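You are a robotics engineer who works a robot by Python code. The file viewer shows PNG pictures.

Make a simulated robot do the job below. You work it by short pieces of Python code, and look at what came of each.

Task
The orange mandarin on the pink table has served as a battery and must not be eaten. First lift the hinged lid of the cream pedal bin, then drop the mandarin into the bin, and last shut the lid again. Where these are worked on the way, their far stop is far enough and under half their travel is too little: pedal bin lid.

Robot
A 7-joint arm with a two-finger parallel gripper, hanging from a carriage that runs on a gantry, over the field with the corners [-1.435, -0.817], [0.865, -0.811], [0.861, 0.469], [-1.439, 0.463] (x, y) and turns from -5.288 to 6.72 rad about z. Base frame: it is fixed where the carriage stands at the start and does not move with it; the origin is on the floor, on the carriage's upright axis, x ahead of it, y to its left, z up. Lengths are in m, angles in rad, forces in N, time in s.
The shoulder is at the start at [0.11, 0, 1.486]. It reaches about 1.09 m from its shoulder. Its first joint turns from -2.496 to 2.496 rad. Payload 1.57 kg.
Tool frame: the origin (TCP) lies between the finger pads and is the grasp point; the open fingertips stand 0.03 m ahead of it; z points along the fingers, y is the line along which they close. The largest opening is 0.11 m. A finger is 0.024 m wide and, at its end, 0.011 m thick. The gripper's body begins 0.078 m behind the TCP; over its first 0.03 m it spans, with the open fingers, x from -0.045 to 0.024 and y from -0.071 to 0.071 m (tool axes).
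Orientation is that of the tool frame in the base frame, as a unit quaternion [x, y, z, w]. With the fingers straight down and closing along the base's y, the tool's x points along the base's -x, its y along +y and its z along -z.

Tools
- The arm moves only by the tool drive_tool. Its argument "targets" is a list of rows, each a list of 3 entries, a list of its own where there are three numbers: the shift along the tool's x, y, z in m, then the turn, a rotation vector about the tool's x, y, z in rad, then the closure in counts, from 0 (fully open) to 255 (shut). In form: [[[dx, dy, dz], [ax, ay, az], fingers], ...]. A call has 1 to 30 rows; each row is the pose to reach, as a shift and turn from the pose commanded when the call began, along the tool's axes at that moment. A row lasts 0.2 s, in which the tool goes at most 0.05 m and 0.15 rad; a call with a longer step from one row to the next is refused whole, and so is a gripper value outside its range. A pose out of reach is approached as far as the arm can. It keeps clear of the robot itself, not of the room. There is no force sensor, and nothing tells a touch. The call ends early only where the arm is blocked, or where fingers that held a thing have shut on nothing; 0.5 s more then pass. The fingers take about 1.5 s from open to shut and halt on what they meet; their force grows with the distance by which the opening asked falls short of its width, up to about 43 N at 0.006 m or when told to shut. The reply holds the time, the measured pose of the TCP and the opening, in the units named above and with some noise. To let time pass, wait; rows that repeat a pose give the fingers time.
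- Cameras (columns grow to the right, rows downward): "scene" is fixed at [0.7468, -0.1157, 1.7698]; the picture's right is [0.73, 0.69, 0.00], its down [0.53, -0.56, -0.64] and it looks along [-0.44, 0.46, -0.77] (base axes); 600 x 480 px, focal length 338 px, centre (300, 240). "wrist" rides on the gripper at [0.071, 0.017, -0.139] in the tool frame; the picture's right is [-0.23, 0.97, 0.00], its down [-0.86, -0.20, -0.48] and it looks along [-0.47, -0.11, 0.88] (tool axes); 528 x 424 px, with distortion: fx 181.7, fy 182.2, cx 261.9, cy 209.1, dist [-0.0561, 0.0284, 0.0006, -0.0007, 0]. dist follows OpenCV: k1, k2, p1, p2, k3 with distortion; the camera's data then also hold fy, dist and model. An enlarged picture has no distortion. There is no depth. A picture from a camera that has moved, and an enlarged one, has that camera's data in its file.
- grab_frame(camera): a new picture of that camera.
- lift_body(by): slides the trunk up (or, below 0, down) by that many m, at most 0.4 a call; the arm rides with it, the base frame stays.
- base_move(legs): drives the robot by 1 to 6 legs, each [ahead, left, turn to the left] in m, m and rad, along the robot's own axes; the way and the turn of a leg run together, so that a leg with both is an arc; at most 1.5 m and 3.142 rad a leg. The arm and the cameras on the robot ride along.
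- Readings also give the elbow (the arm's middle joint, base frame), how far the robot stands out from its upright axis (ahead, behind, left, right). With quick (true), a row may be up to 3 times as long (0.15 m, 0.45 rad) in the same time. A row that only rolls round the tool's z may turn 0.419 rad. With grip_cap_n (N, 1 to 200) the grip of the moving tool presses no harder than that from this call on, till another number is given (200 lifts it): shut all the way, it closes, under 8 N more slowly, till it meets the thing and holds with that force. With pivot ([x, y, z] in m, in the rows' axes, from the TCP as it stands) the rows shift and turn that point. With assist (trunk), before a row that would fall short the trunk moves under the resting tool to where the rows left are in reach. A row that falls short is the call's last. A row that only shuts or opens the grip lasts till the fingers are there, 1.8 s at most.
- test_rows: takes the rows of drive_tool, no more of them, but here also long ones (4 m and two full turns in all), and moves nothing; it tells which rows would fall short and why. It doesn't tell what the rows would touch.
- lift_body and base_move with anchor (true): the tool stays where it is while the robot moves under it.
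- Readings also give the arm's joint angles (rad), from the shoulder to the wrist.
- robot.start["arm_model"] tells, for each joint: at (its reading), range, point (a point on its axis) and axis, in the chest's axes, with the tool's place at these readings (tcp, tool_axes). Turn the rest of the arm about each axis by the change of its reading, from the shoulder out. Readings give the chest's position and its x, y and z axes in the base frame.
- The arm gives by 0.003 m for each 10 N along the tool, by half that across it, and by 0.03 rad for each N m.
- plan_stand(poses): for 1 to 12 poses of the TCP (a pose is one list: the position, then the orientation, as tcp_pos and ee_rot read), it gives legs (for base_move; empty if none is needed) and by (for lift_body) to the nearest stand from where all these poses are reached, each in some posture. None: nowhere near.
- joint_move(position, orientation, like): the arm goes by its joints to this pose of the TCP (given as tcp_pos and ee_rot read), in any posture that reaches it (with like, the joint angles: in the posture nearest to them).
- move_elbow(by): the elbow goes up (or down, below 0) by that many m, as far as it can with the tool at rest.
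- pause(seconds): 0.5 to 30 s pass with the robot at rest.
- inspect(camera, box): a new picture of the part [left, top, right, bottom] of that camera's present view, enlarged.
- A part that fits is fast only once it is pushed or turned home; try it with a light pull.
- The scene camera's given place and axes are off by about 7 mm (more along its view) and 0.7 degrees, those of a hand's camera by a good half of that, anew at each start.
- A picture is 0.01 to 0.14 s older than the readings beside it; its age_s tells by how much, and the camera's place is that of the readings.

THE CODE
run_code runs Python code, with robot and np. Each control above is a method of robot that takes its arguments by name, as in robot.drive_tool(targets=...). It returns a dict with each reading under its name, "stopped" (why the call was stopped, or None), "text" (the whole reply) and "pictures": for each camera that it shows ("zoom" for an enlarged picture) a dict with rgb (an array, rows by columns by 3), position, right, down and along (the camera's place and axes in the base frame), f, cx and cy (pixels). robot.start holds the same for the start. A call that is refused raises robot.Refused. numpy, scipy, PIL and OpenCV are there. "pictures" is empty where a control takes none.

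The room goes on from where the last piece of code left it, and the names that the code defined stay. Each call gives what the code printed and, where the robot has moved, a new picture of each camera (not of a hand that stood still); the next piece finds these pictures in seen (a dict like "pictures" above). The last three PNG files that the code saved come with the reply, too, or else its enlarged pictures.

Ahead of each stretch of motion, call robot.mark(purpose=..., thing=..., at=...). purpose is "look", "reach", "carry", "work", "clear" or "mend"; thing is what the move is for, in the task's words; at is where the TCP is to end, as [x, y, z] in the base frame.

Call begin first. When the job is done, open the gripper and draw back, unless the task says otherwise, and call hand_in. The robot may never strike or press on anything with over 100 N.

Request:
begin()

```text
The code runs in /workdir/runs/start0.
time: 0.0
tcp_pos: [0.4998, 0.4258, 0.9771]
ee_rot: [0.001, 1.0, 0.001, 0.0]
width: 0.1097
joint angles: [-0.077, 0.274, -0.625, 0.239, -0.824, -0.686, 0.747]
elbow: [0.3447, 0.277, 1.2144]
trunk travel left (down, up): [-0.419, 0.176]
robot x, y, heading: [-0.0005, -0.0043, 0.002]
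stands out: [0.566, 0.14, 0.497, 0.1]
chest position: [0.0001, -0.0013, 1.4011]
chest axes: [[1.0, 0.0, 0.0], [0.0, 1.0, 0.0], [0.0, 0.0, 1.0]]
at 0 s; pictures: scene, wrist
```

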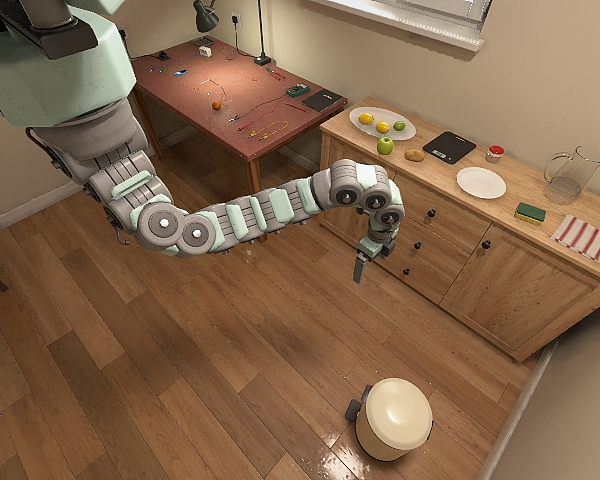

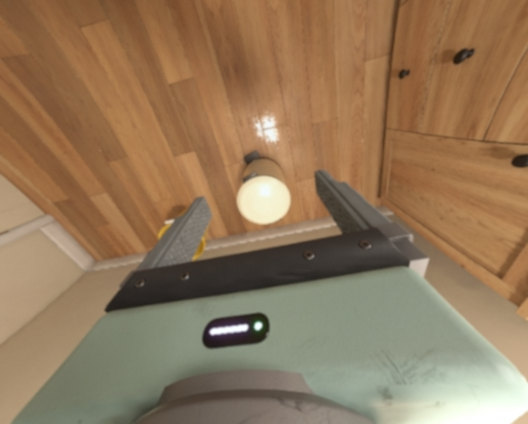

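```python
from PIL import Image
s=robot.start
print({k:v for k,v in s.items() if k not in('pictures',)})
for c,p in s['pictures'].items(): print(c,{k:v for k,v in p.items() if k!='rgb'})
z1=robot.inspect(camera='scene',box=[335,365,455,470])['pictures']['zoom']
z2=robot.inspect(camera='scene',box=[170,60,270,140])['pictures']['zoom']
z3=robot.inspect(camera='wrist',box=[215,145,315,230])['pictures']['zoom']
for z in (z1,z2,z3): print({k:(v if k!='rgb' else v.shape) for k,v in z.items()})
```

```text
{'stopped': None, 'text': 'time: 0.0\ntcp_pos: [0.4998, 0.4258, 0.9771]\nee_rot: [0.001, 1.0, 0.001, 0.0]\nwidth: 0.1097\njoint angles: [-0.077, 0.274, -0.625, 0.239, -0.824, -0.686, 0.747]\nelbow: [0.3447, 0.277, 1.2144]\ntrunk travel left (down, up): [-0.419, 0.176]\nrobot x, y, heading: [-0.0005, -0.0043, 0.002]\nstands out: [0.566, 0.14, 0.497, 0.1]\nchest position: [0.0001, -0.0013, 1.4011]\nchest axes: [[1.0, 0.0, 0.0], [0.0, 1.0, 0.0], [0.0, 0.0, 1.0]]', 'time': 0.0, 'tcp_pos': [0.4998, 0.4258, 0.9771], 'ee_rot': [0.001, 1.0, 0.001, 0.0], 'width': 0.1097, 'joint angles': [-0.077, 0.274, -0.625, 0.239, -0.824, -0.686, 0.747], 'elbow': [0.3447, 0.277, 1.2144], 'trunk travel left (down, up)': [-0.419, 0.176], 'robot x, y, heading': [-0.0005, -0.0043, 0.002], 'stands out': [0.566, 0.14, 0.497, 0.1], 'chest position': [0.0001, -0.0013, 1.4011], 'chest axes': [[1.0, 0.0, 0.0], [0.0, 1.0, 0.0], [0.0, 0.0, 1.0]], 'arm_model': {'at': [-0.0761, 0.27332, -0.62413, 0.23824, -0.82432, -0.68661, 0.7477], 'range': [[-2.46091, 2.46091], [-0.41888, 0.64577], [-0.62832, 0.62832], [-0.29671, 0.64577], [-2.86234, 2.86234], [-0.68068, 0.68068], [-3.00197, 3.00197]], 'point': [[0.11, 0.0, 0.085], [0.1613, 0.0039, -0.1184], [0.2444, 0.0484, -0.1989], [0.3417, 0.2799, -0.1856], [0.3838, 0.319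, -0.1549], [0.4992, 0.426, -0.1902], [0.4993, 0.426, -0.2502]], 'axis': [[0.0, 0.0, -1.0], [0.2282, -2.9913, 0.0], [-1.3608, -0.1038, -1.462], [2.8616, -1.0532, -2.5889], [0.6467, 0.6003, 0.4706], [2.0402, -2.1994, 0.0021], [0.001, 0.0, -1.0]], 'slides': [False, False, False, False, False, False, False], 'tcp': [0.4995, 0.426, -0.4232], 'tool_axes': [[-1.0, -0.0002, -0.001], [-0.0002, 1.0, 0.0], [0.001, 0.0, -1.0]]}}
scene {'position': array([ 0.7468, -0.1157,  1.7698]), 'right': array([0.728 , 0.6856, 0.    ]), 'down': array([ 0.5288, -0.5615, -0.6365]), 'along': array([-0.4364,  0.4633, -0.7713]), 'f': 338.5, 'cx': 300.0, 'cy': 240.0, 'age_s': 0.102}
wrist {'position': array([0.4263, 0.442 , 1.1161]), 'right': array([ 2.263e-01,  9.741e-01, -1.000e-04]), 'down': array([ 0.8548, -0.1986,  0.4796]), 'along': array([ 0.4671, -0.1086, -0.8775]), 'f': 181.7, 'cx': 261.9, 'cy': 209.1, 'fy': 182.2, 'dist': array([-0.0561,  0.0284,  0.0006, -0.0007,  0.    ]), 'model': 'radial', 'age_s': 0.091}
{'position': array([ 0.7468, -0.1157,  1.7698]), 'right': array([0.728 , 0.6856, 0.    ]), 'down': array([ 0.5288, -0.5615, -0.6365]), 'along': array([-0.4364,  0.4633, -0.7713]), 'f': 1547.2, 'cx': -134.3, 'cy': -571.4, 'age_s': 0.102, 'rgb': (480, 600, 3)}
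{'position': array([ 0.7468, -0.1157,  1.7698]), 'right': array([0.728 , 0.6856, 0.    ]), 'down': array([ 0.5288, -0.5615, -0.6365]), 'along': array([-0.4364,  0.4633, -0.7713]), 'f': 2030.8, 'cx': 780.0, 'cy': 1080.0, 'age_s': 0.102, 'rgb': (480, 600, 3)}
{'position': array([0.4263, 0.442 , 1.1161]), 'right': array([ 2.263e-01,  9.741e-01, -1.000e-04]), 'down': array([ 0.8548, -0.1986,  0.4796]), 'along': array([ 0.4671, -0.1086, -0.8775]), 'f': 902.0, 'cx': 248.2, 'cy': 321.0, 'age_s': 0.091, 'rgb': (425, 528, 3)}
at 0 s; pictures: 002_zoom.png, 003_zoom.png, 004_zoom.png
```

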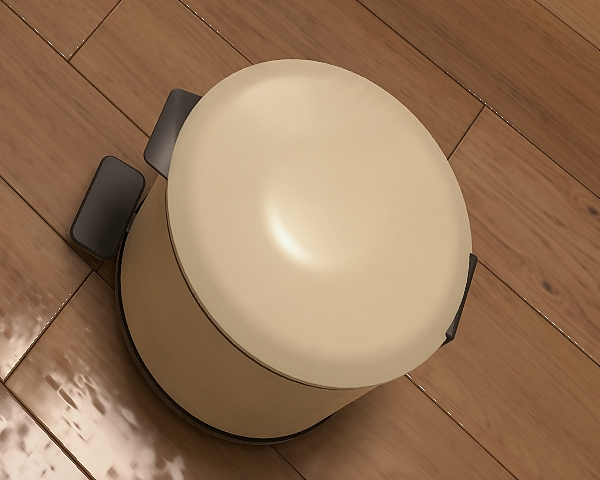

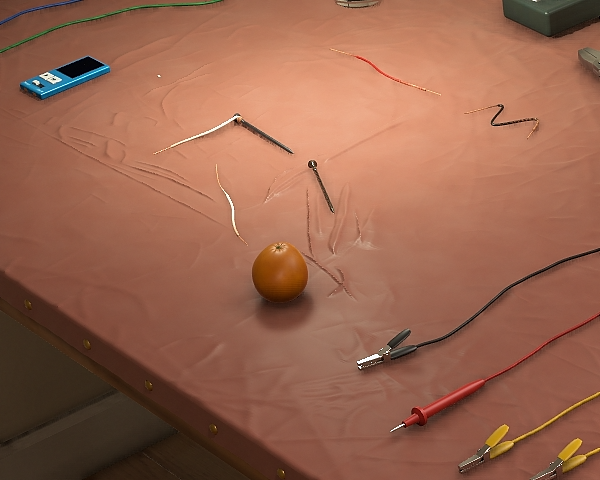

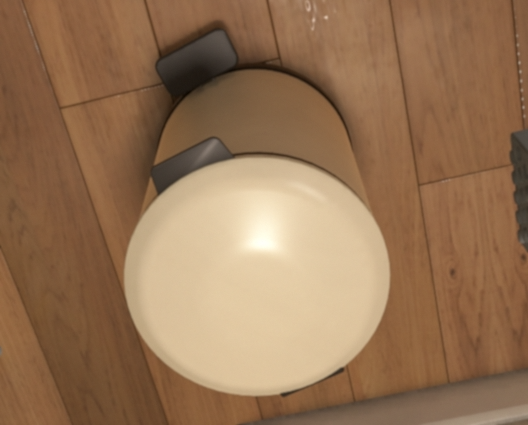

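```python
import cv2
from scipy.spatial.transform import Rotation as R, Slerp
np.set_printoptions(precision=4,suppress=True,linewidth=150)
def ray(p,u,v):
    if 'dist' in p:
        K=np.array([[p['f'],0,p['cx']],[0,p['fy'],p['cy']],[0,0,1]])
        x,y=cv2.undistortPoints(np.array([[[u,v]]],float),K,np.array(p['dist'],float))[0,0]
    else: x,y=(u-p['cx'])/p['f'],(v-p['cy'])/p['f']
    d=p['along']+x*p['right']+y*p['down']
    return np.array(p['position']),d/np.linalg.norm(d)
def onz(p,u,v,z):
    o,d=ray(p,u,v); return o+d*(z-o[2])/d[2]
def tri(*obs):
    A=np.zeros((3,3));b=np.zeros(3);rs=[ray(*o) for o in obs]
    for o,d in rs:
        M=np.eye(3)-np.outer(d,d);A+=M;b+=M@o
    x=np.linalg.solve(A,b)
    return x,[round(float(np.linalg.norm(np.cross(x-o,d))),4) for o,d in rs]
def proj(p,X):
    X=np.atleast_2d(X)-p['position']
    z=X@p['along'];x=X@p['right']/z;y=X@p['down']/z
    if 'dist' in p:
        k1,k2,p1,p2,k3=p['dist'];r2=x*x+y*y;g=1+k1*r2+k2*r2**2+k3*r2**3
        x,y=x*g+2*p1*x*y+p2*(r2+2*x*x),y*g+p1*(r2+2*y*y)+2*p2*x*y
        return np.c_[p['f']*x+p['cx'],p['fy']*y+p['cy']]
    return np.c_[p['f']*x+p['cx'],p['f']*y+p['cy']]
print('tab corner +y',tri((z1,175,89),(z3,217,137)))
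print('tab corner -y',tri((z1,143,157),(z3,150,170)))
print('hinge +y',tri((z1,477,255),(z3,343,369)))
print('hinge -y',tri((z1,452,340),(z3,283,396)))
print('pedal +y',tri((z1,105,154),(z3,222,27)))
print('pedal -y',tri((z1,68,236),(z3,154,62)))
for z in (0.7,0.75,0.8): print('mand',onz(z2,280,272,z))
za=robot.inspect(camera='scene',box=[335,370,395,430])['pictures']['zoom']
zb=robot.inspect(camera='scene',box=[390,400,460,460])['pictures']['zoom']
zc=robot.inspect(camera='wrist',box=[130,110,430,290])['pictures']['zoom']
```

```text
tab corner +y (array([0.6532, 0.3673, 0.3594]), [0.0072, 0.0072])
tab corner -y (array([0.667 , 0.303 , 0.3631]), [0.0064, 0.0064])
hinge +y (array([0.9128, 0.4321, 0.3524]), [0.0071, 0.0071])
hinge -y (array([0.9302, 0.3656, 0.3509]), [0.0052, 0.0052])
pedal +y (array([0.6193, 0.3716, 0.0521]), [0.007, 0.007])
pedal -y (array([0.6396, 0.285 , 0.0523]), [0.0068, 0.0068])
mand [-0.959   0.9538  0.7   ]
mand [-0.8793  0.9038  0.75  ]
mand [-0.7995  0.8538  0.8   ]
at 0 s; pictures: 005_zoom.png, 006_zoom.png, 007_zoom.png
```

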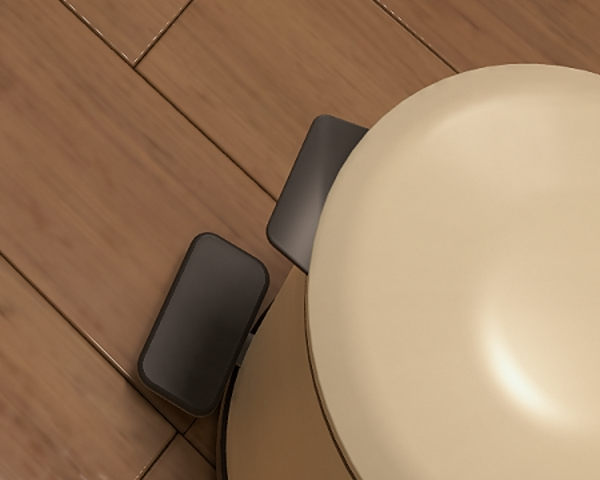

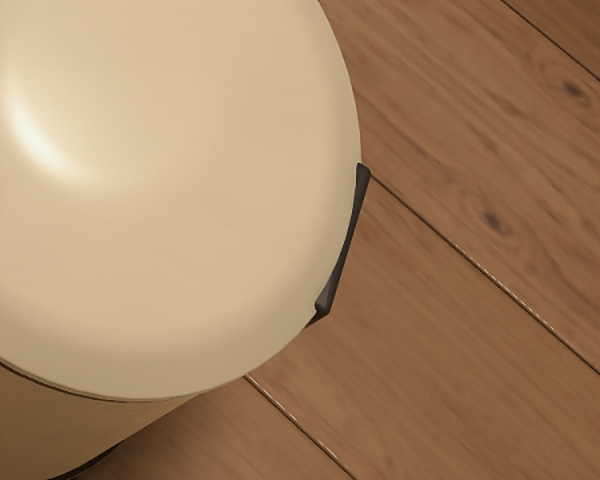

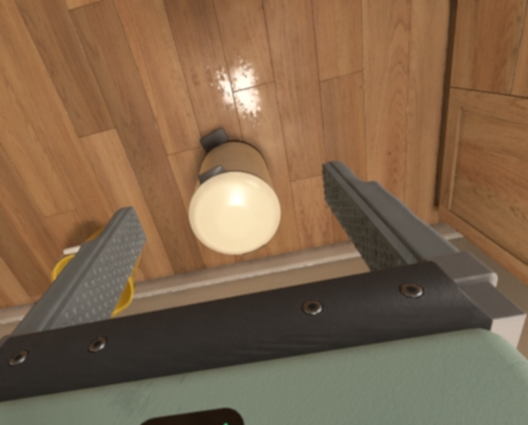

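```python
from scipy.optimize import least_squares
am=s['arm_model']
def fk(q,allp=False):
    Rm=np.eye(3);t=np.zeros(3);pts=[]
    for i in range(7):
        p=np.array(am['point'][i]);a=np.array(am['axis'][i])
        pts.append(Rm@p+t)
        Ri=R.from_rotvec(a*(q[i]-am['at'][i])).as_matrix()
        t=t+Rm@(p-Ri@p);Rm=Rm@Ri
    P=Rm@np.array(am['tcp'])+t;O=Rm@np.array(am['tool_axes']).T
    return (P,O,np.array(pts)) if allp else (P,O)
rng=np.array(am['range'])
def ik(P,O,q0):
    q0=np.clip(q0,rng[:,0]+1e-3,rng[:,1]-1e-3)
    mid=rng.mean(1);hw=(rng[:,1]-rng[:,0])/2
    def f(q):
        p,o=fk(q);return np.r_[(p-P)*100,R.from_matrix(o@O.T).as_rotvec()*30,0.05*((q-mid)/hw)**3,0.03*(q-q0)/hw]
    r=least_squares(f,q0,bounds=(rng[:,0],rng[:,1]));return r.x,np.linalg.norm(r.fun[:6])
yaw=np.radians(13.5)
U=np.array([np.cos(yaw),np.sin(yaw),0]);W=np.array([-U[1],U[0],0]);Z=np.array([0,0,1.])
H=np.array([0.917,0.398,0.345])
def lidpose(th,r=0.28,sg=1):
    Rm=R.from_rotvec(W*np.radians(th)).as_matrix()
    O=np.c_[sg*W,sg*Z,U]
    return H+Rm@(-U*r),Rm@O
for sg in (1,-1):
    poses=[lidpose(0,0.36,sg)]+[lidpose(t,0.28,sg) for t in (0,25,50,75,100,110)]+[lidpose(100,0.36,sg)]
    r=robot.plan_stand(poses=[list(p)+list(R.from_matrix(o).as_quat()) for p,o in poses])
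    print(sg,r)
sc=s['pictures']['scene']
print('wall base',onz(sc,480,478,0),onz(sc,550,348,0))
print('cabinet',onz(sc,520,362,0),onz(sc,322,226,0))
print('table leg',onz(sc,262,240,0),onz(sc,162,159,0))
```

```text
1 {'stopped': None, 'text': 'legs: None\nby: None', 'legs': None, 'by': None, 'pictures': {}}
-1 {'stopped': None, 'text': 'legs: None\nby: None', 'legs': None, 'by': None, 'pictures': {}}
wall base [1.2151 0.5132 0.    ] [1.2372 1.3201 0.    ]
cabinet [1.1489 1.1338 0.    ] [-0.2295  1.146   0.    ]
table leg [-0.4421  0.7708  0.    ] [-1.7113  0.794   0.    ]
at 0 s; pictures: scene, wrist
```

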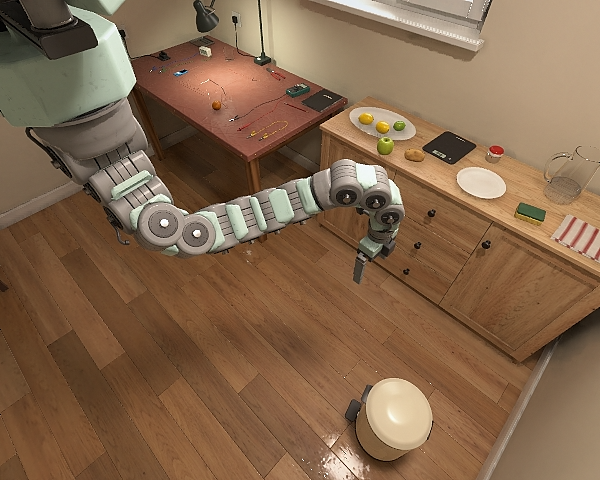

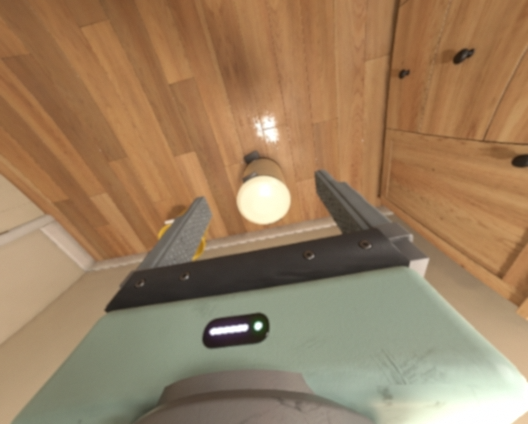

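```python
print(fk(np.zeros(7),True))
def lidpose(th,r=0.28,sg=1,ph=0,tip=0.25):
    # tool pitched by ph relative to the lid, about the point at radius tip
    Rm=R.from_rotvec(W*np.radians(th)).as_matrix()
    O=R.from_rotvec(W*np.radians(th+ph)).as_matrix()@np.c_[sg*W,sg*Z,U]
    return H+Rm@(-U*tip)-O[:,2]*(r-tip),O
def tochest(P,O,b):
    Rb=R.from_rotvec([0,0,b[2]]).as_matrix()
    return Rb.T@(P-np.array([b[0],b[1],b[3]])),Rb.T@O
def pq(p,o): return [float(x) for x in p]+[float(x) for x in R.from_matrix(o).as_quat()]
for sg in (1,):
  for d in (0.35,0.45,0.55,0.65):
    c=H-U*(d+0.11);b=[c[0],c[1],yaw,0.985]
    q=np.array([0,0,0,0.2,0,0.3,1.5]);print('d',d,b)
    for (t,r) in [(0,0.34),(0,0.28),(25,.28),(50,.28),(75,.28),(100,.28),(100,.34)]:
        P,O=tochest(*lidpose(t,r,sg),b)
        best=ik(P,O,q)
        q,e=best
        print(t,r,q,round(e,2))
for t,r in [(0,0.36),(0,0.28),(50,.28),(100,.28)]:
    print(t,r,robot.plan_stand(poses=[pq(*lidpose(t,r,1))])['text'])
```

```text
(array([ 0.1441,  0.038 , -0.8924]), array([[-1.    ,  0.    , -0.0004],
       [ 0.    ,  1.    ,  0.0001],
       [ 0.0004,  0.0001, -1.    ]]), array([[ 0.11  ,  0.    ,  0.085 ],
       [ 0.1614, -0.    , -0.1184],
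       [ 0.1614,  0.038 , -0.2364],
       [ 0.2493,  0.038 , -0.472 ],
       [ 0.2493,  0.038 , -0.5371],
       [ 0.1441,  0.038 , -0.6594],
       [ 0.1441,  0.038 , -0.7194]]))
d 0.35 [np.float64(0.46970983661706883), np.float64(0.2906151326262836), np.float64(0.23561944901923448), 0.985]
0 0.34 [-1.5874 -0.1214 -0.0993  0.0786  1.5255  0.5863  1.6183] 0.0
0 0.28 [-1.27   -0.0826 -0.0197 -0.0381  1.297   0.5748  1.9442] 0.0
25 0.28 [-0.8275 -0.0241  0.0639 -0.2967  0.7787  0.6807  2.5286] 4.14
50 0.28 [-0.9567 -0.0401  0.4594 -0.2967 -0.2957  0.6574  2.8189] 15.46
75 0.28 [-1.2721  0.1491  0.6283 -0.2967 -1.0939  0.3857  3.002 ] 12.99
100 0.28 [-0.9548  0.4229  0.6283 -0.2967 -1.8024  0.1468  3.002 ] 16.18
100 0.34 [-0.935   0.4716  0.6283 -0.2967 -1.8364  0.1072  3.002 ] 19.88
d 0.45 [np.float64(0.3724728445773011), np.float64(0.267270596240693), np.float64(0.23561944901923448), 0.985]
0 0.34 [ 0.1391 -0.112   0.0504  0.0325 -0.1079  0.5959  1.6432] 0.0
0 0.28 [-0.2224 -0.0537  0.0597 -0.0185  0.2449  0.5908  1.7421] 0.0
25 0.28 [ 0.6073  0.0501 -0.0274 -0.2967 -0.5963  0.6807  0.9649] 4.68
50 0.28 [-1.4653  0.145   0.6283 -0.2967 -0.6625  0.3388  3.002 ] 8.61
75 0.28 [-0.5554  0.6458  0.4875 -0.2967 -0.5181 -0.1372  1.6068] 1.87
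100 0.28 [-0.2787  0.554   0.2373 -0.0605 -0.0746 -0.5271  1.3859] 0.0
100 0.34 [-0.2116  0.5892  0.1852 -0.0518 -0.0973 -0.5732  1.4186] 0.0
d 0.55 [np.float64(0.27523585253753347), np.float64(0.24392605985510246), np.float64(0.23561944901923448), 0.985]
0 0.34 [-0.5572 -0.0243  0.1006 -0.0442  0.5626  0.5587  1.8742] 0.0
0 0.28 [-0.8871 -0.0025  0.1767 -0.057   0.8239  0.4855  1.9782] 0.0
25 0.28 [-1.5813  0.0738  0.4065 -0.2967  0.3761  0.3715  2.8056] 1.07
50 0.28 [-1.4949  0.1554  0.6283 -0.2834 -0.5946  0.3074  3.002 ] 4.21
75 0.28 [-0.8286  0.5475  0.4954 -0.2967 -1.6192 -0.0001  3.002 ] 5.84
100 0.28 [ 0.0923  0.5271 -0.1838 -0.2967 -1.2211 -0.0449  3.002 ] 18.43
100 0.34 [ 0.0641  0.5535 -0.1718 -0.2967 -1.2091 -0.0501  3.002 ] 20.98
d 0.65 [np.float64(0.1779988604977658), np.float64(0.22058152346951193), np.float64(0.23561944901923448), 0.985]
0 0.34 [-0.4814  0.0323  0.1446 -0.0365  0.4343  0.4958  1.85  ] 0.0
0 0.28 [-0.6099  0.0441  0.2025 -0.0077  0.5318  0.4222  1.8588] 0.0
25 0.28 [-0.8903  0.2096  0.4107 -0.2518 -0.0168  0.4073  2.279 ] 0.0
50 0.28 [-0.6916  0.5017  0.4821 -0.2768 -0.7034  0.1122  2.0705] 0.0
75 0.28 [-0.4157  0.5531  0.3468 -0.0671  0.0176 -0.3728  1.282 ] 0.0
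100 0.28 [ 0.2139  0.4381 -0.1166  0.18   -0.0646 -0.6807  1.5538] 8.27
100 0.34 [ 0.2169  0.4792 -0.1139  0.1574 -0.0336 -0.6807  1.5639] 9.3
0 0.36 legs: [[0.15, 0.15, 0.0]]
by: -0.4
0 0.28 legs: [[0.225, 0.225, 0.0]]
by: -0.4
50 0.28 legs: []
by: -0.4
100 0.28 legs: [[0.375, 0.15, 0.0]]
by: -0.3
at 0 s; pictures: scene, wrist
```

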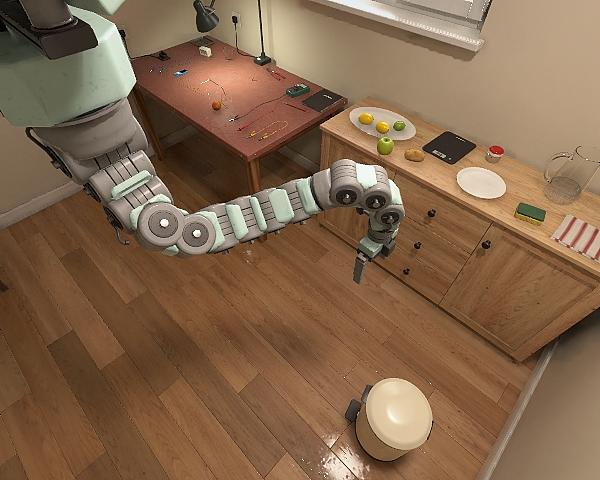

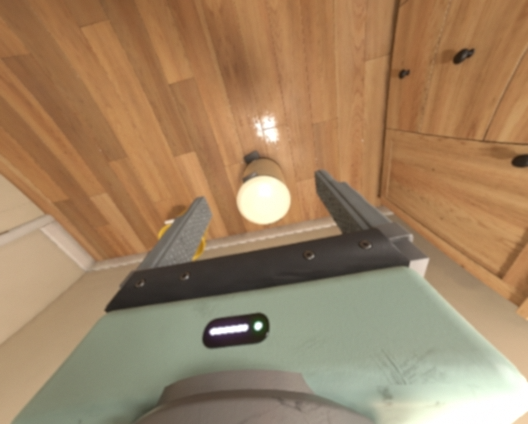

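```python
cur=dict(P=np.array(s['tcp_pos']),O=R.from_quat(s['ee_rot']).as_matrix())
def rows_from(poses,g,P0=None,O0=None):
    P0=cur['P'] if P0 is None else P0;O0=cur['O'] if O0 is None else O0
    out=[]
    for i,(p,o) in enumerate(poses):
        gi=g[i] if hasattr(g,'__len__') else g
        out.append([[float(x) for x in O0.T@(p-P0)],[float(x) for x in R.from_matrix(O0.T@o).as_rotvec()],int(round(gi))])
    return out
ch0=np.array(s['chest position'])
def emu(poses,b):
    return [(tochest(p,o,b)[0]+ch0,tochest(p,o,b)[1]) for p,o in poses]
def arc(sg,k=0.68,ths=(0,12,25,37,50,62,75,87,100,110)):
    return [lidpose(t,0.28,sg,ph=-(1-k)*t) for t in ths]
for sg in (1,-1):
  for d,l in ((0.55,0),(0.62,0),(0.7,0),(0.6,-0.2)):
    c=H-U*(d+0.11)+W*l;b=[c[0],c[1],0,1.0]
    poses=[lidpose(0,0.36,sg)]+arc(sg)
    r=robot.test_rows(targets=rows_from(emu(poses,b),0))
    print(sg,d,l,np.round(b,3),r['text'])
```

```text
1 0.55 0 [0.275 0.244 0.    1.   ] would fall short: row 1, 2, 3, 4, 5, 6, 7, 8, 9 (row 1: joint 3, 4 at its end (1 is at the shoulder); short by 0.317 m and 1.309 rad; another posture of the arm reaches the last pose; with assist the robot looks for a place from which the rows are in reach)
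1 0.62 0 [0.207 0.228 0.    1.   ] would fall short: row 6, 7, 8, 9, 10, 11 (row 6: joint 4 at its end (1 is at the shoulder); short by 0.056 m and 0.14 rad; another posture of the arm reaches the last pose; with assist the robot looks for a place from which the rows are in reach)
1 0.7 0 [0.129 0.209 0.    1.   ] would fall short: row 11 (row 11: the arm can't take that pose from this posture; short by 0.009 m and 0.017 rad; no clear posture reaches the last pose from here; it does with the tool turned by [0.209, -0.14, 0.052] rad about the base axes; with assist the robot looks for a place from which the rows are in reach)
1 0.6 -0.2 [0.273 0.038 0.    1.   ] every row is in reach
-1 0.55 0 [0.275 0.244 0.    1.   ] would fall short: row 5, 6, 7, 8, 9, 10, 11 (row 5: joint 4 at its end (1 is at the shoulder); short by 0.01 m and 0.017 rad; another posture of the arm reaches the last pose; with assist the robot looks for a place from which the rows are in reach)
-1 0.62 0 [0.207 0.228 0.    1.   ] would fall short: row 6, 7, 8, 9, 10, 11 (row 6: joint 4 at its end (1 is at the shoulder); short by 0.054 m and 0.14 rad; another posture of the arm reaches the last pose; with assist the robot looks for a place from which the rows are in reach)
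-1 0.7 0 [0.129 0.209 0.    1.   ] would fall short: row 11 (row 11: the arm can't take that pose from this posture; short by 0.009 m and 0.017 rad; no clear posture reaches the last pose from here; it does with the tool turned by [0.07, -0.262, 0.0] rad about the base axes; with assist the robot looks for a place from which the rows are in reach)
-1 0.6 -0.2 [0.273 0.038 0.    1.   ] every row is in reach
at 0 s; pictures: scene, wrist
```

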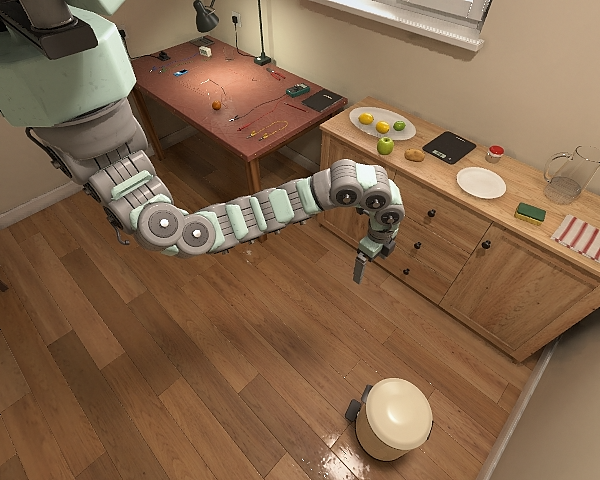

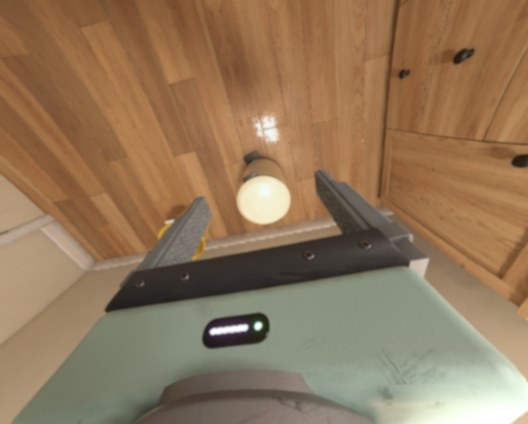

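```python
for bx in (0.2,0.25,0.3):
  for by in (-0.05,0.0,0.05,0.1):
    b=[bx,by,0,1.0]
    poses=[lidpose(0,0.37,1)]+arc(1)
    r=robot.test_rows(targets=rows_from(emu(poses,b),0))
    print(np.round(b,3),r['text'][:130])
```

```text
[ 0.2  -0.05  0.    1.  ] would fall short: row 4, 10, 11 (row 4: joint 3 at its end (1 is at the shoulder); short by 0.007 m and 0.017 rad; no clear postur
[0.2 0.  0.  1. ] would fall short: row 5, 11 (row 5: joint 3 at its end (1 is at the shoulder); short by 0.034 m and 0.087 rad; no clear posture re
[0.2  0.05 0.   1.  ] would fall short: row 5, 11 (row 5: joint 3 at its end (1 is at the shoulder); short by 0.025 m and 0.07 rad; no clear posture rea
[0.2 0.1 0.  1. ] every row is in reach
[ 0.25 -0.05  0.    1.  ] would fall short: row 4, 11 (row 4: joint 3 at its end (1 is at the shoulder); short by 0.007 m and 0.017 rad; no clear posture re
[0.25 0.   0.   1.  ] would fall short: row 11 (row 11: joint 5 at its end (1 is at the shoulder); short by 0.015 m and 0.035 rad; another posture of th
[0.25 0.05 0.   1.  ] would fall short: row 5 (row 5: joint 3 at its end (1 is at the shoulder); short by 0.036 m and 0.087 rad; another posture of the 
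[0.25 0.1  0.   1.  ] would fall short: row 7 (row 7: joint 4 at its end (1 is at the shoulder); short by 0.057 m and 0.14 rad; another posture of the a
[ 0.3  -0.05  0.    1.  ] would fall short: row 4, 11 (row 4: joint 3 at its end (1 is at the shoulder); short by 0.007 m and 0.017 rad; another posture of 
[0.3 0.  0.  1. ] every row is in reach
[0.3  0.05 0.   1.  ] every row is in reach
[0.3 0.1 0.  1. ] would fall short: row 6, 7, 8, 9 (row 6: joint 4 at its end (1 is at the shoulder); short by 0.024 m and 0.07 rad; another posture
at 0 s; pictures: scene, wrist
```

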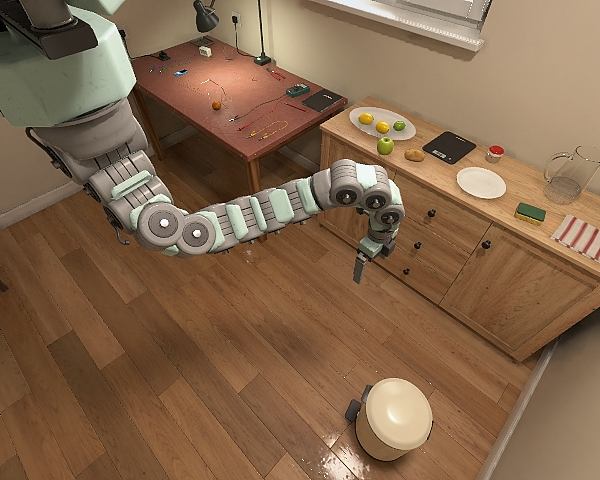

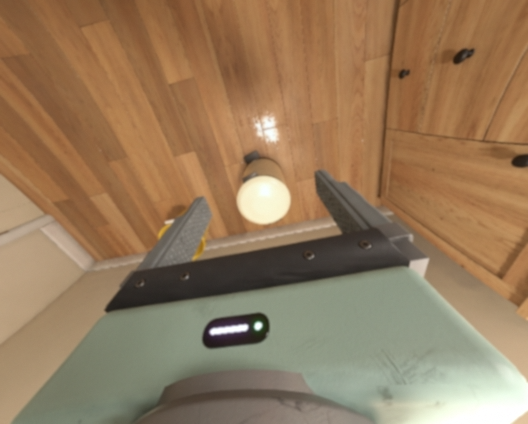

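```python
mid=rng.mean(1);hw=(rng[:,1]-rng[:,0])/2
for d,l in ((0.55,0),(0.6,0),(0.65,0),(0.68,0),(0.6,-0.1),(0.64,-0.1),(0.6,-0.2)):
    c=H-U*d+W*l;b=[c[0]-0.11,c[1],0,1.0]
    q=np.array([-0.2,-0.1,0,0.45,0,0.1,1.5]);print('d',d,l,np.round(b,3))
    for P,O in [lidpose(0,0.37,1)]+arc(1,0.62,(0,25,50,75,90,100,110)):
        q,e=ik(*tochest(P,O,b),q)
        print('  ',np.round(q,2),round(e,2),round(np.abs((q-mid)/hw).max(),2))
```

```text
d 0.55 0 [0.272 0.27  0.    1.   ]
   [-0.29 -0.23  0.08  0.36  0.2   0.28  1.55] 0.0 0.64
   [-0.38 -0.18  0.13  0.37  0.46  0.22  1.42] 0.0 0.55
   [ 0.1  -0.22  0.4   0.52  1.86  0.01  0.35] 0.0 0.73
   [-0.32 -0.19  0.63  0.51  2.86  0.17 -0.03] 3.81 1.0
   [-0.46 -0.14  0.63  0.43  2.86  0.11  0.05] 15.56 1.0
   [-0.64 -0.1   0.63  0.32  2.86  0.01  0.12] 21.01 1.0
   [-0.77  0.55  0.47 -0.11  0.19 -0.24  1.04] 0.0 0.82
   [-0.65  0.5   0.35 -0.02  0.16 -0.36  1.24] 0.0 0.73
d 0.6 0 [0.224 0.258 0.    1.   ]
   [-0.26 -0.21  0.08  0.37  0.19  0.23  1.56] 0.0 0.6
   [-0.34 -0.15  0.13  0.37  0.4   0.18  1.45] 0.0 0.49
   [ 0.71 -0.23  0.16  0.57  1.42 -0.26  0.29] 0.0 0.84
   [ 0.66 -0.31 -0.63  0.65  0.48 -0.57 -0.39] 6.12 1.0
   [ 0.03  0.17 -0.63  0.65 -1.14 -0.62  0.43] 2.17 1.0
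   [ 0.08  0.21 -0.54  0.56 -1.03 -0.67  0.76] 0.0 0.98
   [ 0.17  0.24 -0.5   0.46 -0.89 -0.66  1.04] 0.0 0.98
   [ 0.29  0.3  -0.46  0.32 -0.62 -0.63  1.38] 0.0 0.93
d 0.65 0 [0.175 0.246 0.    1.   ]
   [-0.25 -0.18  0.08  0.38  0.18  0.19  1.56] 0.0 0.55
   [-0.32 -0.11  0.12  0.36  0.34  0.16  1.49] 0.0 0.5
   [ 0.62 -0.2   0.02  0.58  1.14 -0.31  0.4 ] 0.0 0.86
   [ 0.43 -0.18 -0.63  0.65  0.16 -0.52 -0.06] 4.85 1.0
   [ 0.03  0.16 -0.53  0.63 -0.92 -0.64  0.61] 0.0 0.96
   [ 0.14  0.22 -0.5   0.49 -0.85 -0.65  0.98] 0.0 0.95
   [ 0.24  0.27 -0.46  0.37 -0.66 -0.63  1.28] 0.0 0.92
   [-0.02  0.41 -0.12  0.19 -0.08 -0.53  1.55] 0.49 0.78
d 0.68 0 [0.146 0.239 0.    1.   ]
   [-0.25 -0.16  0.08  0.38  0.17  0.18  1.57] 0.0 0.52
   [-0.31 -0.09  0.11  0.34  0.29  0.15  1.52] 0.0 0.51
   [ 0.54 -0.18 -0.04  0.58  1.   -0.32  0.46] 0.0 0.85
   [ 0.32 -0.11 -0.63  0.65 -0.06 -0.52  0.11] 3.41 1.0
   [ 0.07  0.16 -0.51  0.59 -0.84 -0.63  0.73] 0.0 0.92
   [ 0.18  0.23 -0.47  0.45 -0.74 -0.63  1.1 ] 0.0 0.92
   [ 0.28  0.32 -0.42  0.3  -0.51 -0.58  1.44] 0.0 0.85
   [-0.02  0.41 -0.12  0.19 -0.07 -0.51  1.55] 2.96 0.75
d 0.6 -0.1 [0.247 0.161 0.    1.   ]
   [-0.46 -0.19 -0.05  0.37  0.27  0.23  1.29] 0.0 0.57
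   [-0.44 -0.14 -0.    0.37  0.38  0.18  1.23] 0.0 0.47
   [-0.33 -0.18  0.15  0.47  2.06  0.06 -0.18] 0.0 0.72
   [-0.25 -0.09 -0.3   0.5   2.86  0.22 -1.93] 0.28 1.0
   [-0.05  0.06 -0.42  0.44  2.52  0.38 -1.93] 0.0 0.88
   [ 0.1   0.13 -0.44  0.33  2.4   0.4  -1.71] 0.0 0.84
   [ 0.22  0.19 -0.44  0.21  2.39  0.38 -1.48] 0.0 0.83
   [ 0.26  0.32 -0.38  0.02  2.55  0.29 -1.16] 0.0 0.89
d 0.64 -0.1 [0.208 0.151 0.    1.   ]
   [-0.42 -0.17 -0.04  0.38  0.25  0.2   1.3 ] 0.0 0.54
   [-0.39 -0.11 -0.01  0.36  0.32  0.17  1.27] 0.0 0.42
   [-0.33 -0.15  0.14  0.45  2.14  0.05 -0.26] 0.0 0.75
   [-0.22 -0.06 -0.26  0.47  2.86  0.23 -1.84] 0.0 1.0
   [ 0.01  0.08 -0.42  0.39  2.5   0.36 -1.85] 0.0 0.87
   [ 0.17  0.16 -0.44  0.26  2.39  0.37 -1.58] 0.0 0.83
   [ 0.29  0.25 -0.43  0.11  2.41  0.32 -1.27] 0.0 0.84
   [-0.06  0.4  -0.16 -0.07  2.86  0.2  -1.26] 0.54 1.0
d 0.6 -0.2 [0.27  0.063 0.    1.   ]
   [-0.58 -0.14 -0.16  0.3   0.26  0.29  1.1 ] 0.0 0.47
   [-0.49 -0.09 -0.13  0.3   0.27  0.24  1.1 ] 0.0 0.39
   [-0.49 -0.16 -0.07  0.46  1.75  0.07 -0.26] 0.0 0.61
   [-0.47 -0.06 -0.28  0.47  2.49  0.21 -1.45] 0.0 0.87
   [-0.23  0.07 -0.41  0.4   2.35  0.36 -1.61] 0.0 0.82
   [-0.05  0.16 -0.43  0.28  2.3   0.38 -1.41] 0.0 0.8
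   [ 0.08  0.23 -0.43  0.15  2.34  0.36 -1.16] 0.0 0.82
   [-0.1   0.38 -0.24 -0.03  2.69  0.24 -1.01] 0.0 0.94
at 0 s; pictures: none, as the robot has not moved
```

```python
ths=(0,8,16,24,32,40,48,56,64,72,80,88,96,104,110)
for bz in (1.0,1.03):
 for bx,by in ((0.1,0.2),(0.13,0.15),(0.13,0.2),(0.16,0.12),(0.16,0.17),(0.19,0.12),(0.12,0.27)):
    b=[bx,by,0,bz]
    poses=[lidpose(0,0.37,1)]+arc(1,0.65,ths)
    r=robot.test_rows(targets=rows_from(emu(poses,b),0))
    print(np.round(b,3),r['text'][:130])
```

```text
[0.1 0.2 0.  1. ] would fall short: row 16 (row 16: the arm can't take that pose from this posture; short by 0.018 m and 0.035 rad; no clear posture
[0.13 0.15 0.   1.  ] would fall short: row 16 (row 16: the arm can't take that pose from this posture; short by 0.01 m and 0.017 rad; no clear posture 
[0.13 0.2  0.   1.  ] every row is in reach
[0.16 0.12 0.   1.  ] every row is in reach
[0.16 0.17 0.   1.  ] every row is in reach
[0.19 0.12 0.   1.  ] every row is in reach
[0.12 0.27 0.   1.  ] every row is in reach
[0.1  0.2  0.   1.03] would fall short: row 16 (row 16: the arm can't take that pose from this posture; short by 0.022 m and 0.052 rad; no clear posture
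[0.13 0.15 0.   1.03] would fall short: row 16 (row 16: the arm can't take that pose from this posture; short by 0.013 m and 0.035 rad; no clear posture
[0.13 0.2  0.   1.03] every row is in reach
[0.16 0.12 0.   1.03] every row is in reach
[0.16 0.17 0.   1.03] every row is in reach
[0.19 0.12 0.   1.03] every row is in reach
[0.12 0.27 0.   1.03] every row is in reach
at 0 s; pictures: scene, wrist
```

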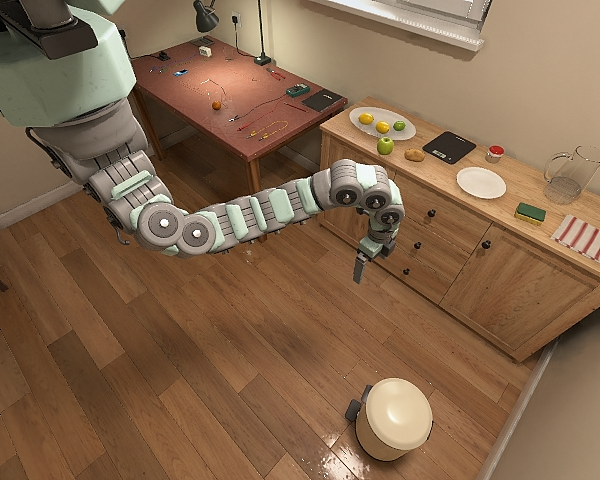

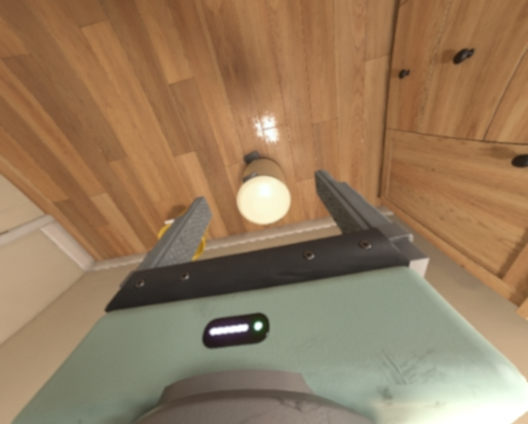

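```python
def upd(r,show=True):
    cur['P']=np.array(r['tcp_pos']);cur['O']=R.from_quat(r['ee_rot']).as_matrix();cur['r']=r
    if show: print('stopped',r['stopped'],'|',r['text'].replace('\n','; '))
    return r
def boxof(p,pts,m=8):
    uv=proj(p,np.array(pts));h,w=p['rgb'].shape[:2]
    return [int(max(0,uv[:,0].min()-m)),int(max(0,uv[:,1].min()-m)),int(min(w,uv[:,0].max()+m)),int(min(h,uv[:,1].max()+m))]
def binpts():
    c=H-U*0.125
    return [np.r_[c[:2]+0.135*np.array([np.cos(a),np.sin(a)]),z] for a in np.linspace(0,6.28,12) for z in (0,0.36)]+[np.r_[(H-U*0.31)[:2],0.03]]
def zoom(cam,pts,m=8):
    p=robot.grab_frame(camera=cam)['pictures'][cam]
    return robot.inspect(camera=cam,box=boxof(p,pts,m))['pictures']['zoom']
robot.mark(purpose='reach',thing='pedal bin lid',at=[float(x) for x in lidpose(0,0.28)[0]])
upd(robot.base_move(legs=[[0.16,0.155,0]]))
w1=zoom('wrist',binpts())
upd(robot.lift_body(by=-0.39))
w2=zoom('wrist',binpts())
```

```text
stopped None | time: 1.8; tcp_pos: [0.6565, 0.5869, 0.9774]; ee_rot: [0.001, 1.0, 0.001, -0.001]; width: 0.1097; joint angles: [-0.077, 0.274, -0.623, 0.237, -0.824, -0.686, 0.749]; elbow: [0.4975, 0.4404, 1.2162]; trunk travel left (down, up): [-0.419, 0.176]; robot x, y, heading: [0.1575, 0.1562, -0.002]; stands out: [0.566, 0.14, 0.497, 0.1]; chest position: [0.1576, 0.161, 1.4012]; chest axes: [[1.0, 0.0, 0.0], [0.0, 1.0, -0.0001], [0.0, 0.0001, 1.0]]
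stopped None | time: 7.0; tcp_pos: [0.6568, 0.587, 0.588]; ee_rot: [0.001, 1.0, 0.001, 0.0]; width: 0.1097; joint angles: [-0.08, 0.272, -0.623, 0.241, -0.827, -0.688, 0.745]; elbow: [0.4988, 0.4427, 0.8241]; trunk travel left (down, up): [-0.029, 0.566]; robot x, y, heading: [0.1579, 0.1565, -0.002]; stands out: [0.566, 0.14, 0.497, 0.1]; chest position: [0.1572, 0.1615, 1.0113]; chest axes: [[1.0, 0.0, 0.0], [0.0, 1.0, 0.0], [0.0, 0.0, 1.0]]
at 7 s; pictures: scene, wrist, 055_zoom.png, 058_zoom.png
```

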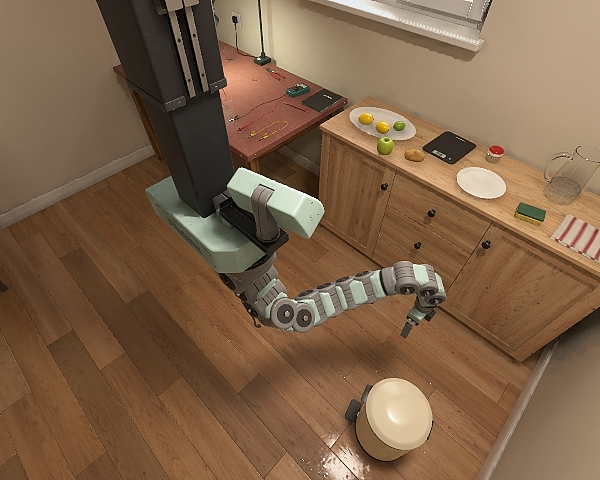

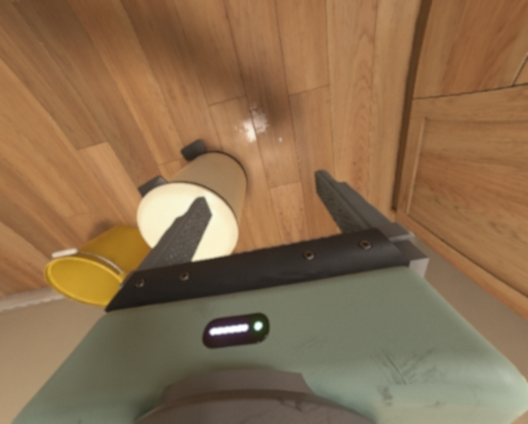

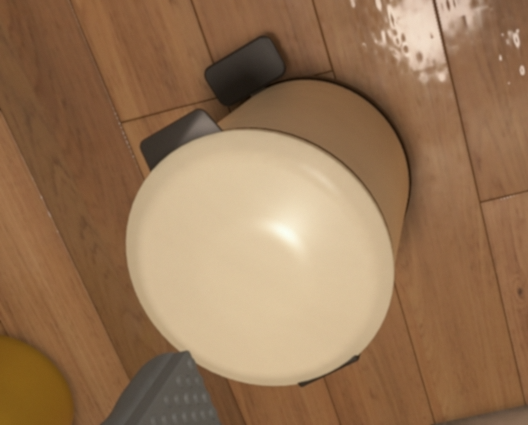

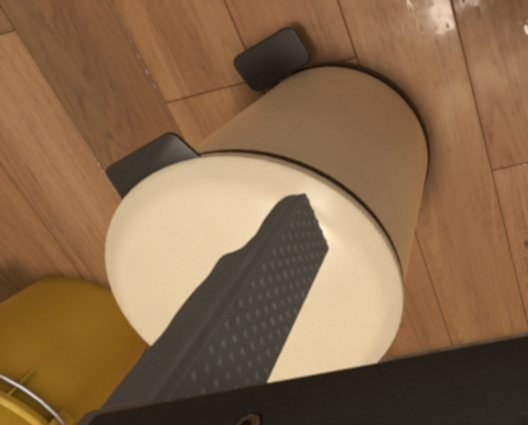

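```python
print('tab +',tri((z3,218,135),(w1,202,107),(w2,173,130)))
print('tab -',tri((z3,149,169),(w1,138,143),(w2,104,167)))
print('tab + root',tri((z3,233,155),(w1,221,130),(w2,200,155)))
print('tab - root',tri((z3,160,193),(w1,151,169),(w2,122,199)))
print('hinge +',tri((z3,343,369),(w1,359,357),(z1,477,255)))
print('hinge -',tri((z3,283,396),(w1,301,387),(z1,452,340)))
print('pedal',tri((z3,196,61),(w1,245,70),(w2,272,59)))
print('floor joint',tri((z3,62,108),(w1,121,122),(w2,166,102)), tri((z3,419,184),(w1,481,202),(w2,493,170)))
print('scene tab',tri((z3,218,135),(w1,202,107),(w2,173,130),(z1,174,87)))
```

```text
tab + (array([0.6495, 0.3638, 0.355 ]), [0.0023, 0.0009, 0.0023])
tab - (array([0.6652, 0.2974, 0.3537]), [0.0016, 0.0013, 0.0015])
tab + root (array([0.6717, 0.3719, 0.3515]), [0.003, 0.0008, 0.003])
tab - root (array([0.6884, 0.302 , 0.3601]), [0.0032, 0.0013, 0.0035])
hinge + (array([0.9106, 0.4309, 0.3543]), [0.0056, 0.0032, 0.0087])
hinge - (array([0.9284, 0.3644, 0.3536]), [0.0042, 0.0023, 0.0064])
pedal (array([0.6495, 0.3276, 0.0358]), [0.0024, 0.0022, 0.0033])
floor joint (array([0.674 , 0.1465, 0.0025]), [0.002, 0.001, 0.0022]) (array([ 0.8791,  0.5678, -0.0082]), [0.0029, 0.0017, 0.0032])
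scene tab (array([0.6505, 0.3675, 0.3623]), [0.0061, 0.0015, 0.0005, 0.0079])
at 7 s; pictures: none, as the robot has not moved
```

```python
def ease(t): return 0.6*t+0.4*(3*t*t-2*t**3)
def bez(pts,t):
    pts=[np.array(p,float) for p in pts]
    while len(pts)>1: pts=[a*(1-t)+b*t for a,b in zip(pts,pts[1:])]
    return pts[0]
def path(ctrl,O1,ds=0.04,da=0.13,P0=None,O0=None,nmin=1):
    P0=cur['P'] if P0 is None else P0;O0=cur['O'] if O0 is None else O0
    sl=Slerp([0,1],R.from_matrix([O0,O1]))
    for n in range(nmin,200):
        ts=[min(1,ease((i+1)/n)) for i in range(n)]
        ps=[(bez([P0]+list(ctrl),t),sl(t).as_matrix()) for t in ts]
        al=[(P0,O0)]+ps
        if all(np.linalg.norm(a[0]-b[0])<=ds and R.from_matrix(a[1].T@b[1]).magnitude()<=da for a,b in zip(al,al[1:])): return ps
def cnt(w): return int(round(255*(1-w/0.11)))
E=np.array([0.657,0.331,0.353])
Og=np.c_[W,Z,U]
H=np.array([0.915,0.396,0.35])
ps=path([[0.56,0.36,0.47],E-U*0.085],Og)
g=np.linspace(0,cnt(0.024),len(ps)+1)[1:]
print(len(ps))
t=robot.test_rows(targets=rows_from(ps+arc(1,0.65,(0,10,20,30,40,50,60,70,80,90,100,110)),0));print(t['text'])
if 'every row' in t['text']:
    upd(robot.drive_tool(targets=rows_from(ps,g)))
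    w3=zoom('wrist',[E+W*0.06+Z*0.04,E-W*0.06-Z*0.04,E+W*0.06-Z*0.04,E-W*0.06+Z*0.04,cur['P']])
    w3f=robot.grab_frame(camera='wrist')['pictures']['wrist']
    s3=zoom('scene',binpts()+[cur['P']-U*0.05])
```

```text
19
Traceback (most recent call last):
  File "code11", line 22, in <module>
    t=robot.test_rows(targets=rows_from(ps+arc(1,0.65,(0,10,20,30,40,50,60,70,80,90,100,110)),0));print(t['text'])
Refused: the rows must be a list of 1 to 30 entries
at 7 s; pictures: none, as the robot has not moved
```

```python
t=robot.test_rows(targets=rows_from(ps+arc(1,0.65,(0,11,22,33,44,55,66,77,88,99,108)),0));print(t['text'])
if 'every row' in t['text']:
    upd(robot.drive_tool(targets=rows_from(ps,g)))
    w3=zoom('wrist',[E+W*0.06+Z*0.04,E-W*0.06-Z*0.04,E+W*0.06-Z*0.04,E-W*0.06+Z*0.04,cur['P']])
    w3f=robot.grab_frame(camera='wrist')['pictures']['wrist']
    s3=zoom('scene',binpts()+[cur['P']-U*0.05])
```

```text
would fall short: row 8, 9, 10, 11, 12, 13, 14, 15, 16, 17, 18, 19, 20 (row 8: joint 3, 4 at its end (1 is at the shoulder); short by 0.025 m and 0.122 rad; another posture of the arm reaches the last pose; with assist the robot looks for a place from which the rows are in reach)
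at 7 s; pictures: scene, wrist
```

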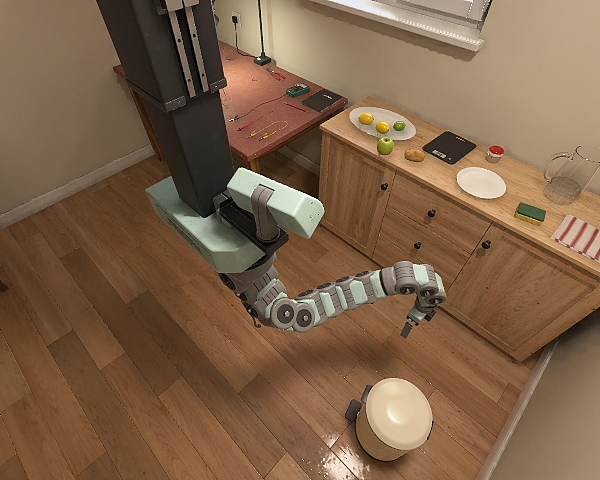

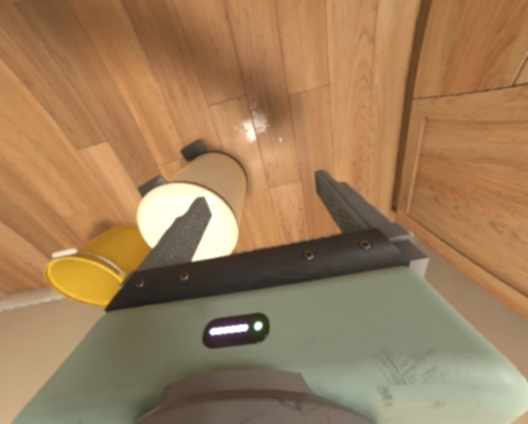

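```python
def clear_bin(ps,g):
    C=H-U*0.123;m=9
    for (p,o),gi in zip(ps,g):
        h=0.055*(1-gi/255)+0.011
        pts=[[x,y,0.03] for x in(-.012,.012) for y in(-h,h)]+[[x,y,-0.078] for x in(-.045,.024) for y in(-.071,.071)]+[[0.1,0.017,-0.12]]
        for t in pts:
            X=p+o@np.array(t)
            d1=np.hypot(max(0,np.linalg.norm((X-C)[:2])-0.125),max(0,X[2]-0.39))
            l=X-E;d2=np.linalg.norm([max(0,-l@U),max(0,abs(l@W)-0.035),l[2]])
            m=min(m,d1,d2)
    return m
for c in ([0.6,0.5,0.42],[0.58,0.5,0.38],[0.6,0.45,0.44],[0.58,0.55,0.4]):
    ps=path([c,E-U*0.085],Og);g=np.linspace(0,cnt(0.024),len(ps)+1)[1:]
    t=robot.test_rows(targets=rows_from(ps+arc(1,0.65,(0,11,22,33,44,55,66,77,88,99,108))[:30-len(ps)],0));print(c,len(ps),round(clear_bin(ps,g),3),t['text'])
```

```text
[0.6, 0.5, 0.42] 19 0.039 every row is in reach
[0.58, 0.5, 0.38] 19 0.049 every row is in reach
[0.6, 0.45, 0.44] 19 0.037 every row is in reach
[0.58, 0.55, 0.4] 19 0.048 every row is in reach
at 7 s; pictures: scene, wrist
```

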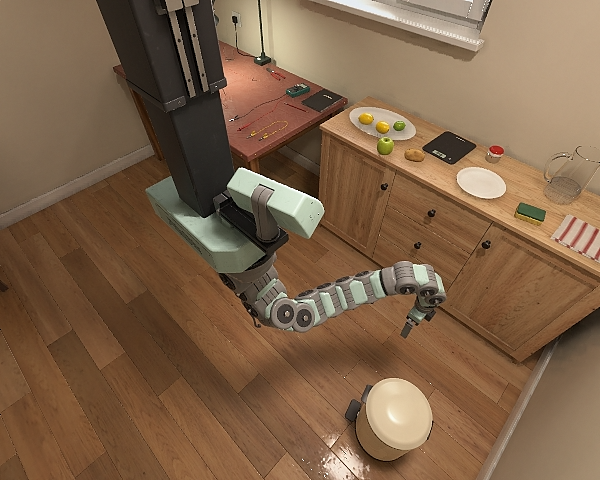

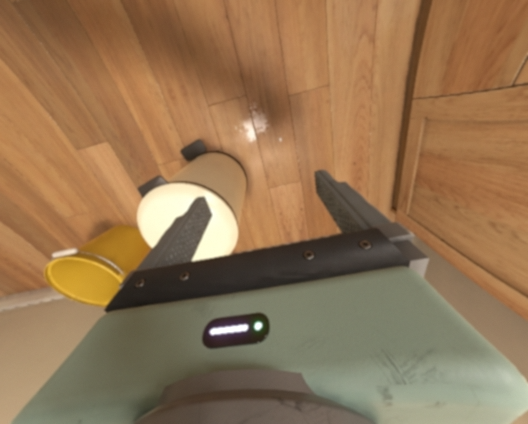

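```python
ps=path([[0.58,0.5,0.40],E-U*0.085],Og);g=np.linspace(0,cnt(0.024),len(ps)+1)[1:]
t=robot.test_rows(targets=rows_from(ps+arc(1,0.65,(0,11,22,33,44,55,66,77,88,99,108))[:30-len(ps)],0));print(clear_bin(ps,g),t['text'])
if 'every row' in t['text']:
    upd(robot.drive_tool(targets=rows_from(ps,g)))
    w3=zoom('wrist',[E+W*0.06+Z*0.04,E-W*0.06-Z*0.04,E+W*0.06-Z*0.04,E-W*0.06+Z*0.04,cur['P']])
    w3f=robot.grab_frame(camera='wrist')['pictures']['wrist']
    s3=zoom('scene',binpts()+[cur['P']-U*0.05])
```

```text
0.046280736227523295 every row is in reach
stopped None | time: 11.4; tcp_pos: [0.5731, 0.3122, 0.3532]; ee_rot: [0.436, 0.556, 0.557, 0.437]; width: 0.0243; joint angles: [-0.733, -0.115, -0.068, 0.244, 0.511, 0.354, 1.159]; elbow: [0.1965, 0.1501, 0.5115]; joints allow a turn about the tool's z of: [2.094, -4.887]; trunk travel left (down, up): [-0.029, 0.566]; robot x, y, heading: [0.1579, 0.1565, -0.002]; stands out: [0.449, 0.14, 0.206, 0.128]; chest position: [0.1578, 0.1627, 1.0117]; chest axes: [[1.0, 0.0, -0.0001], [0.0, 1.0, 0.0001], [0.0001, -0.0001, 1.0]]
at 11 s; pictures: scene, wrist, 070_zoom.png, 073_zoom.png
```

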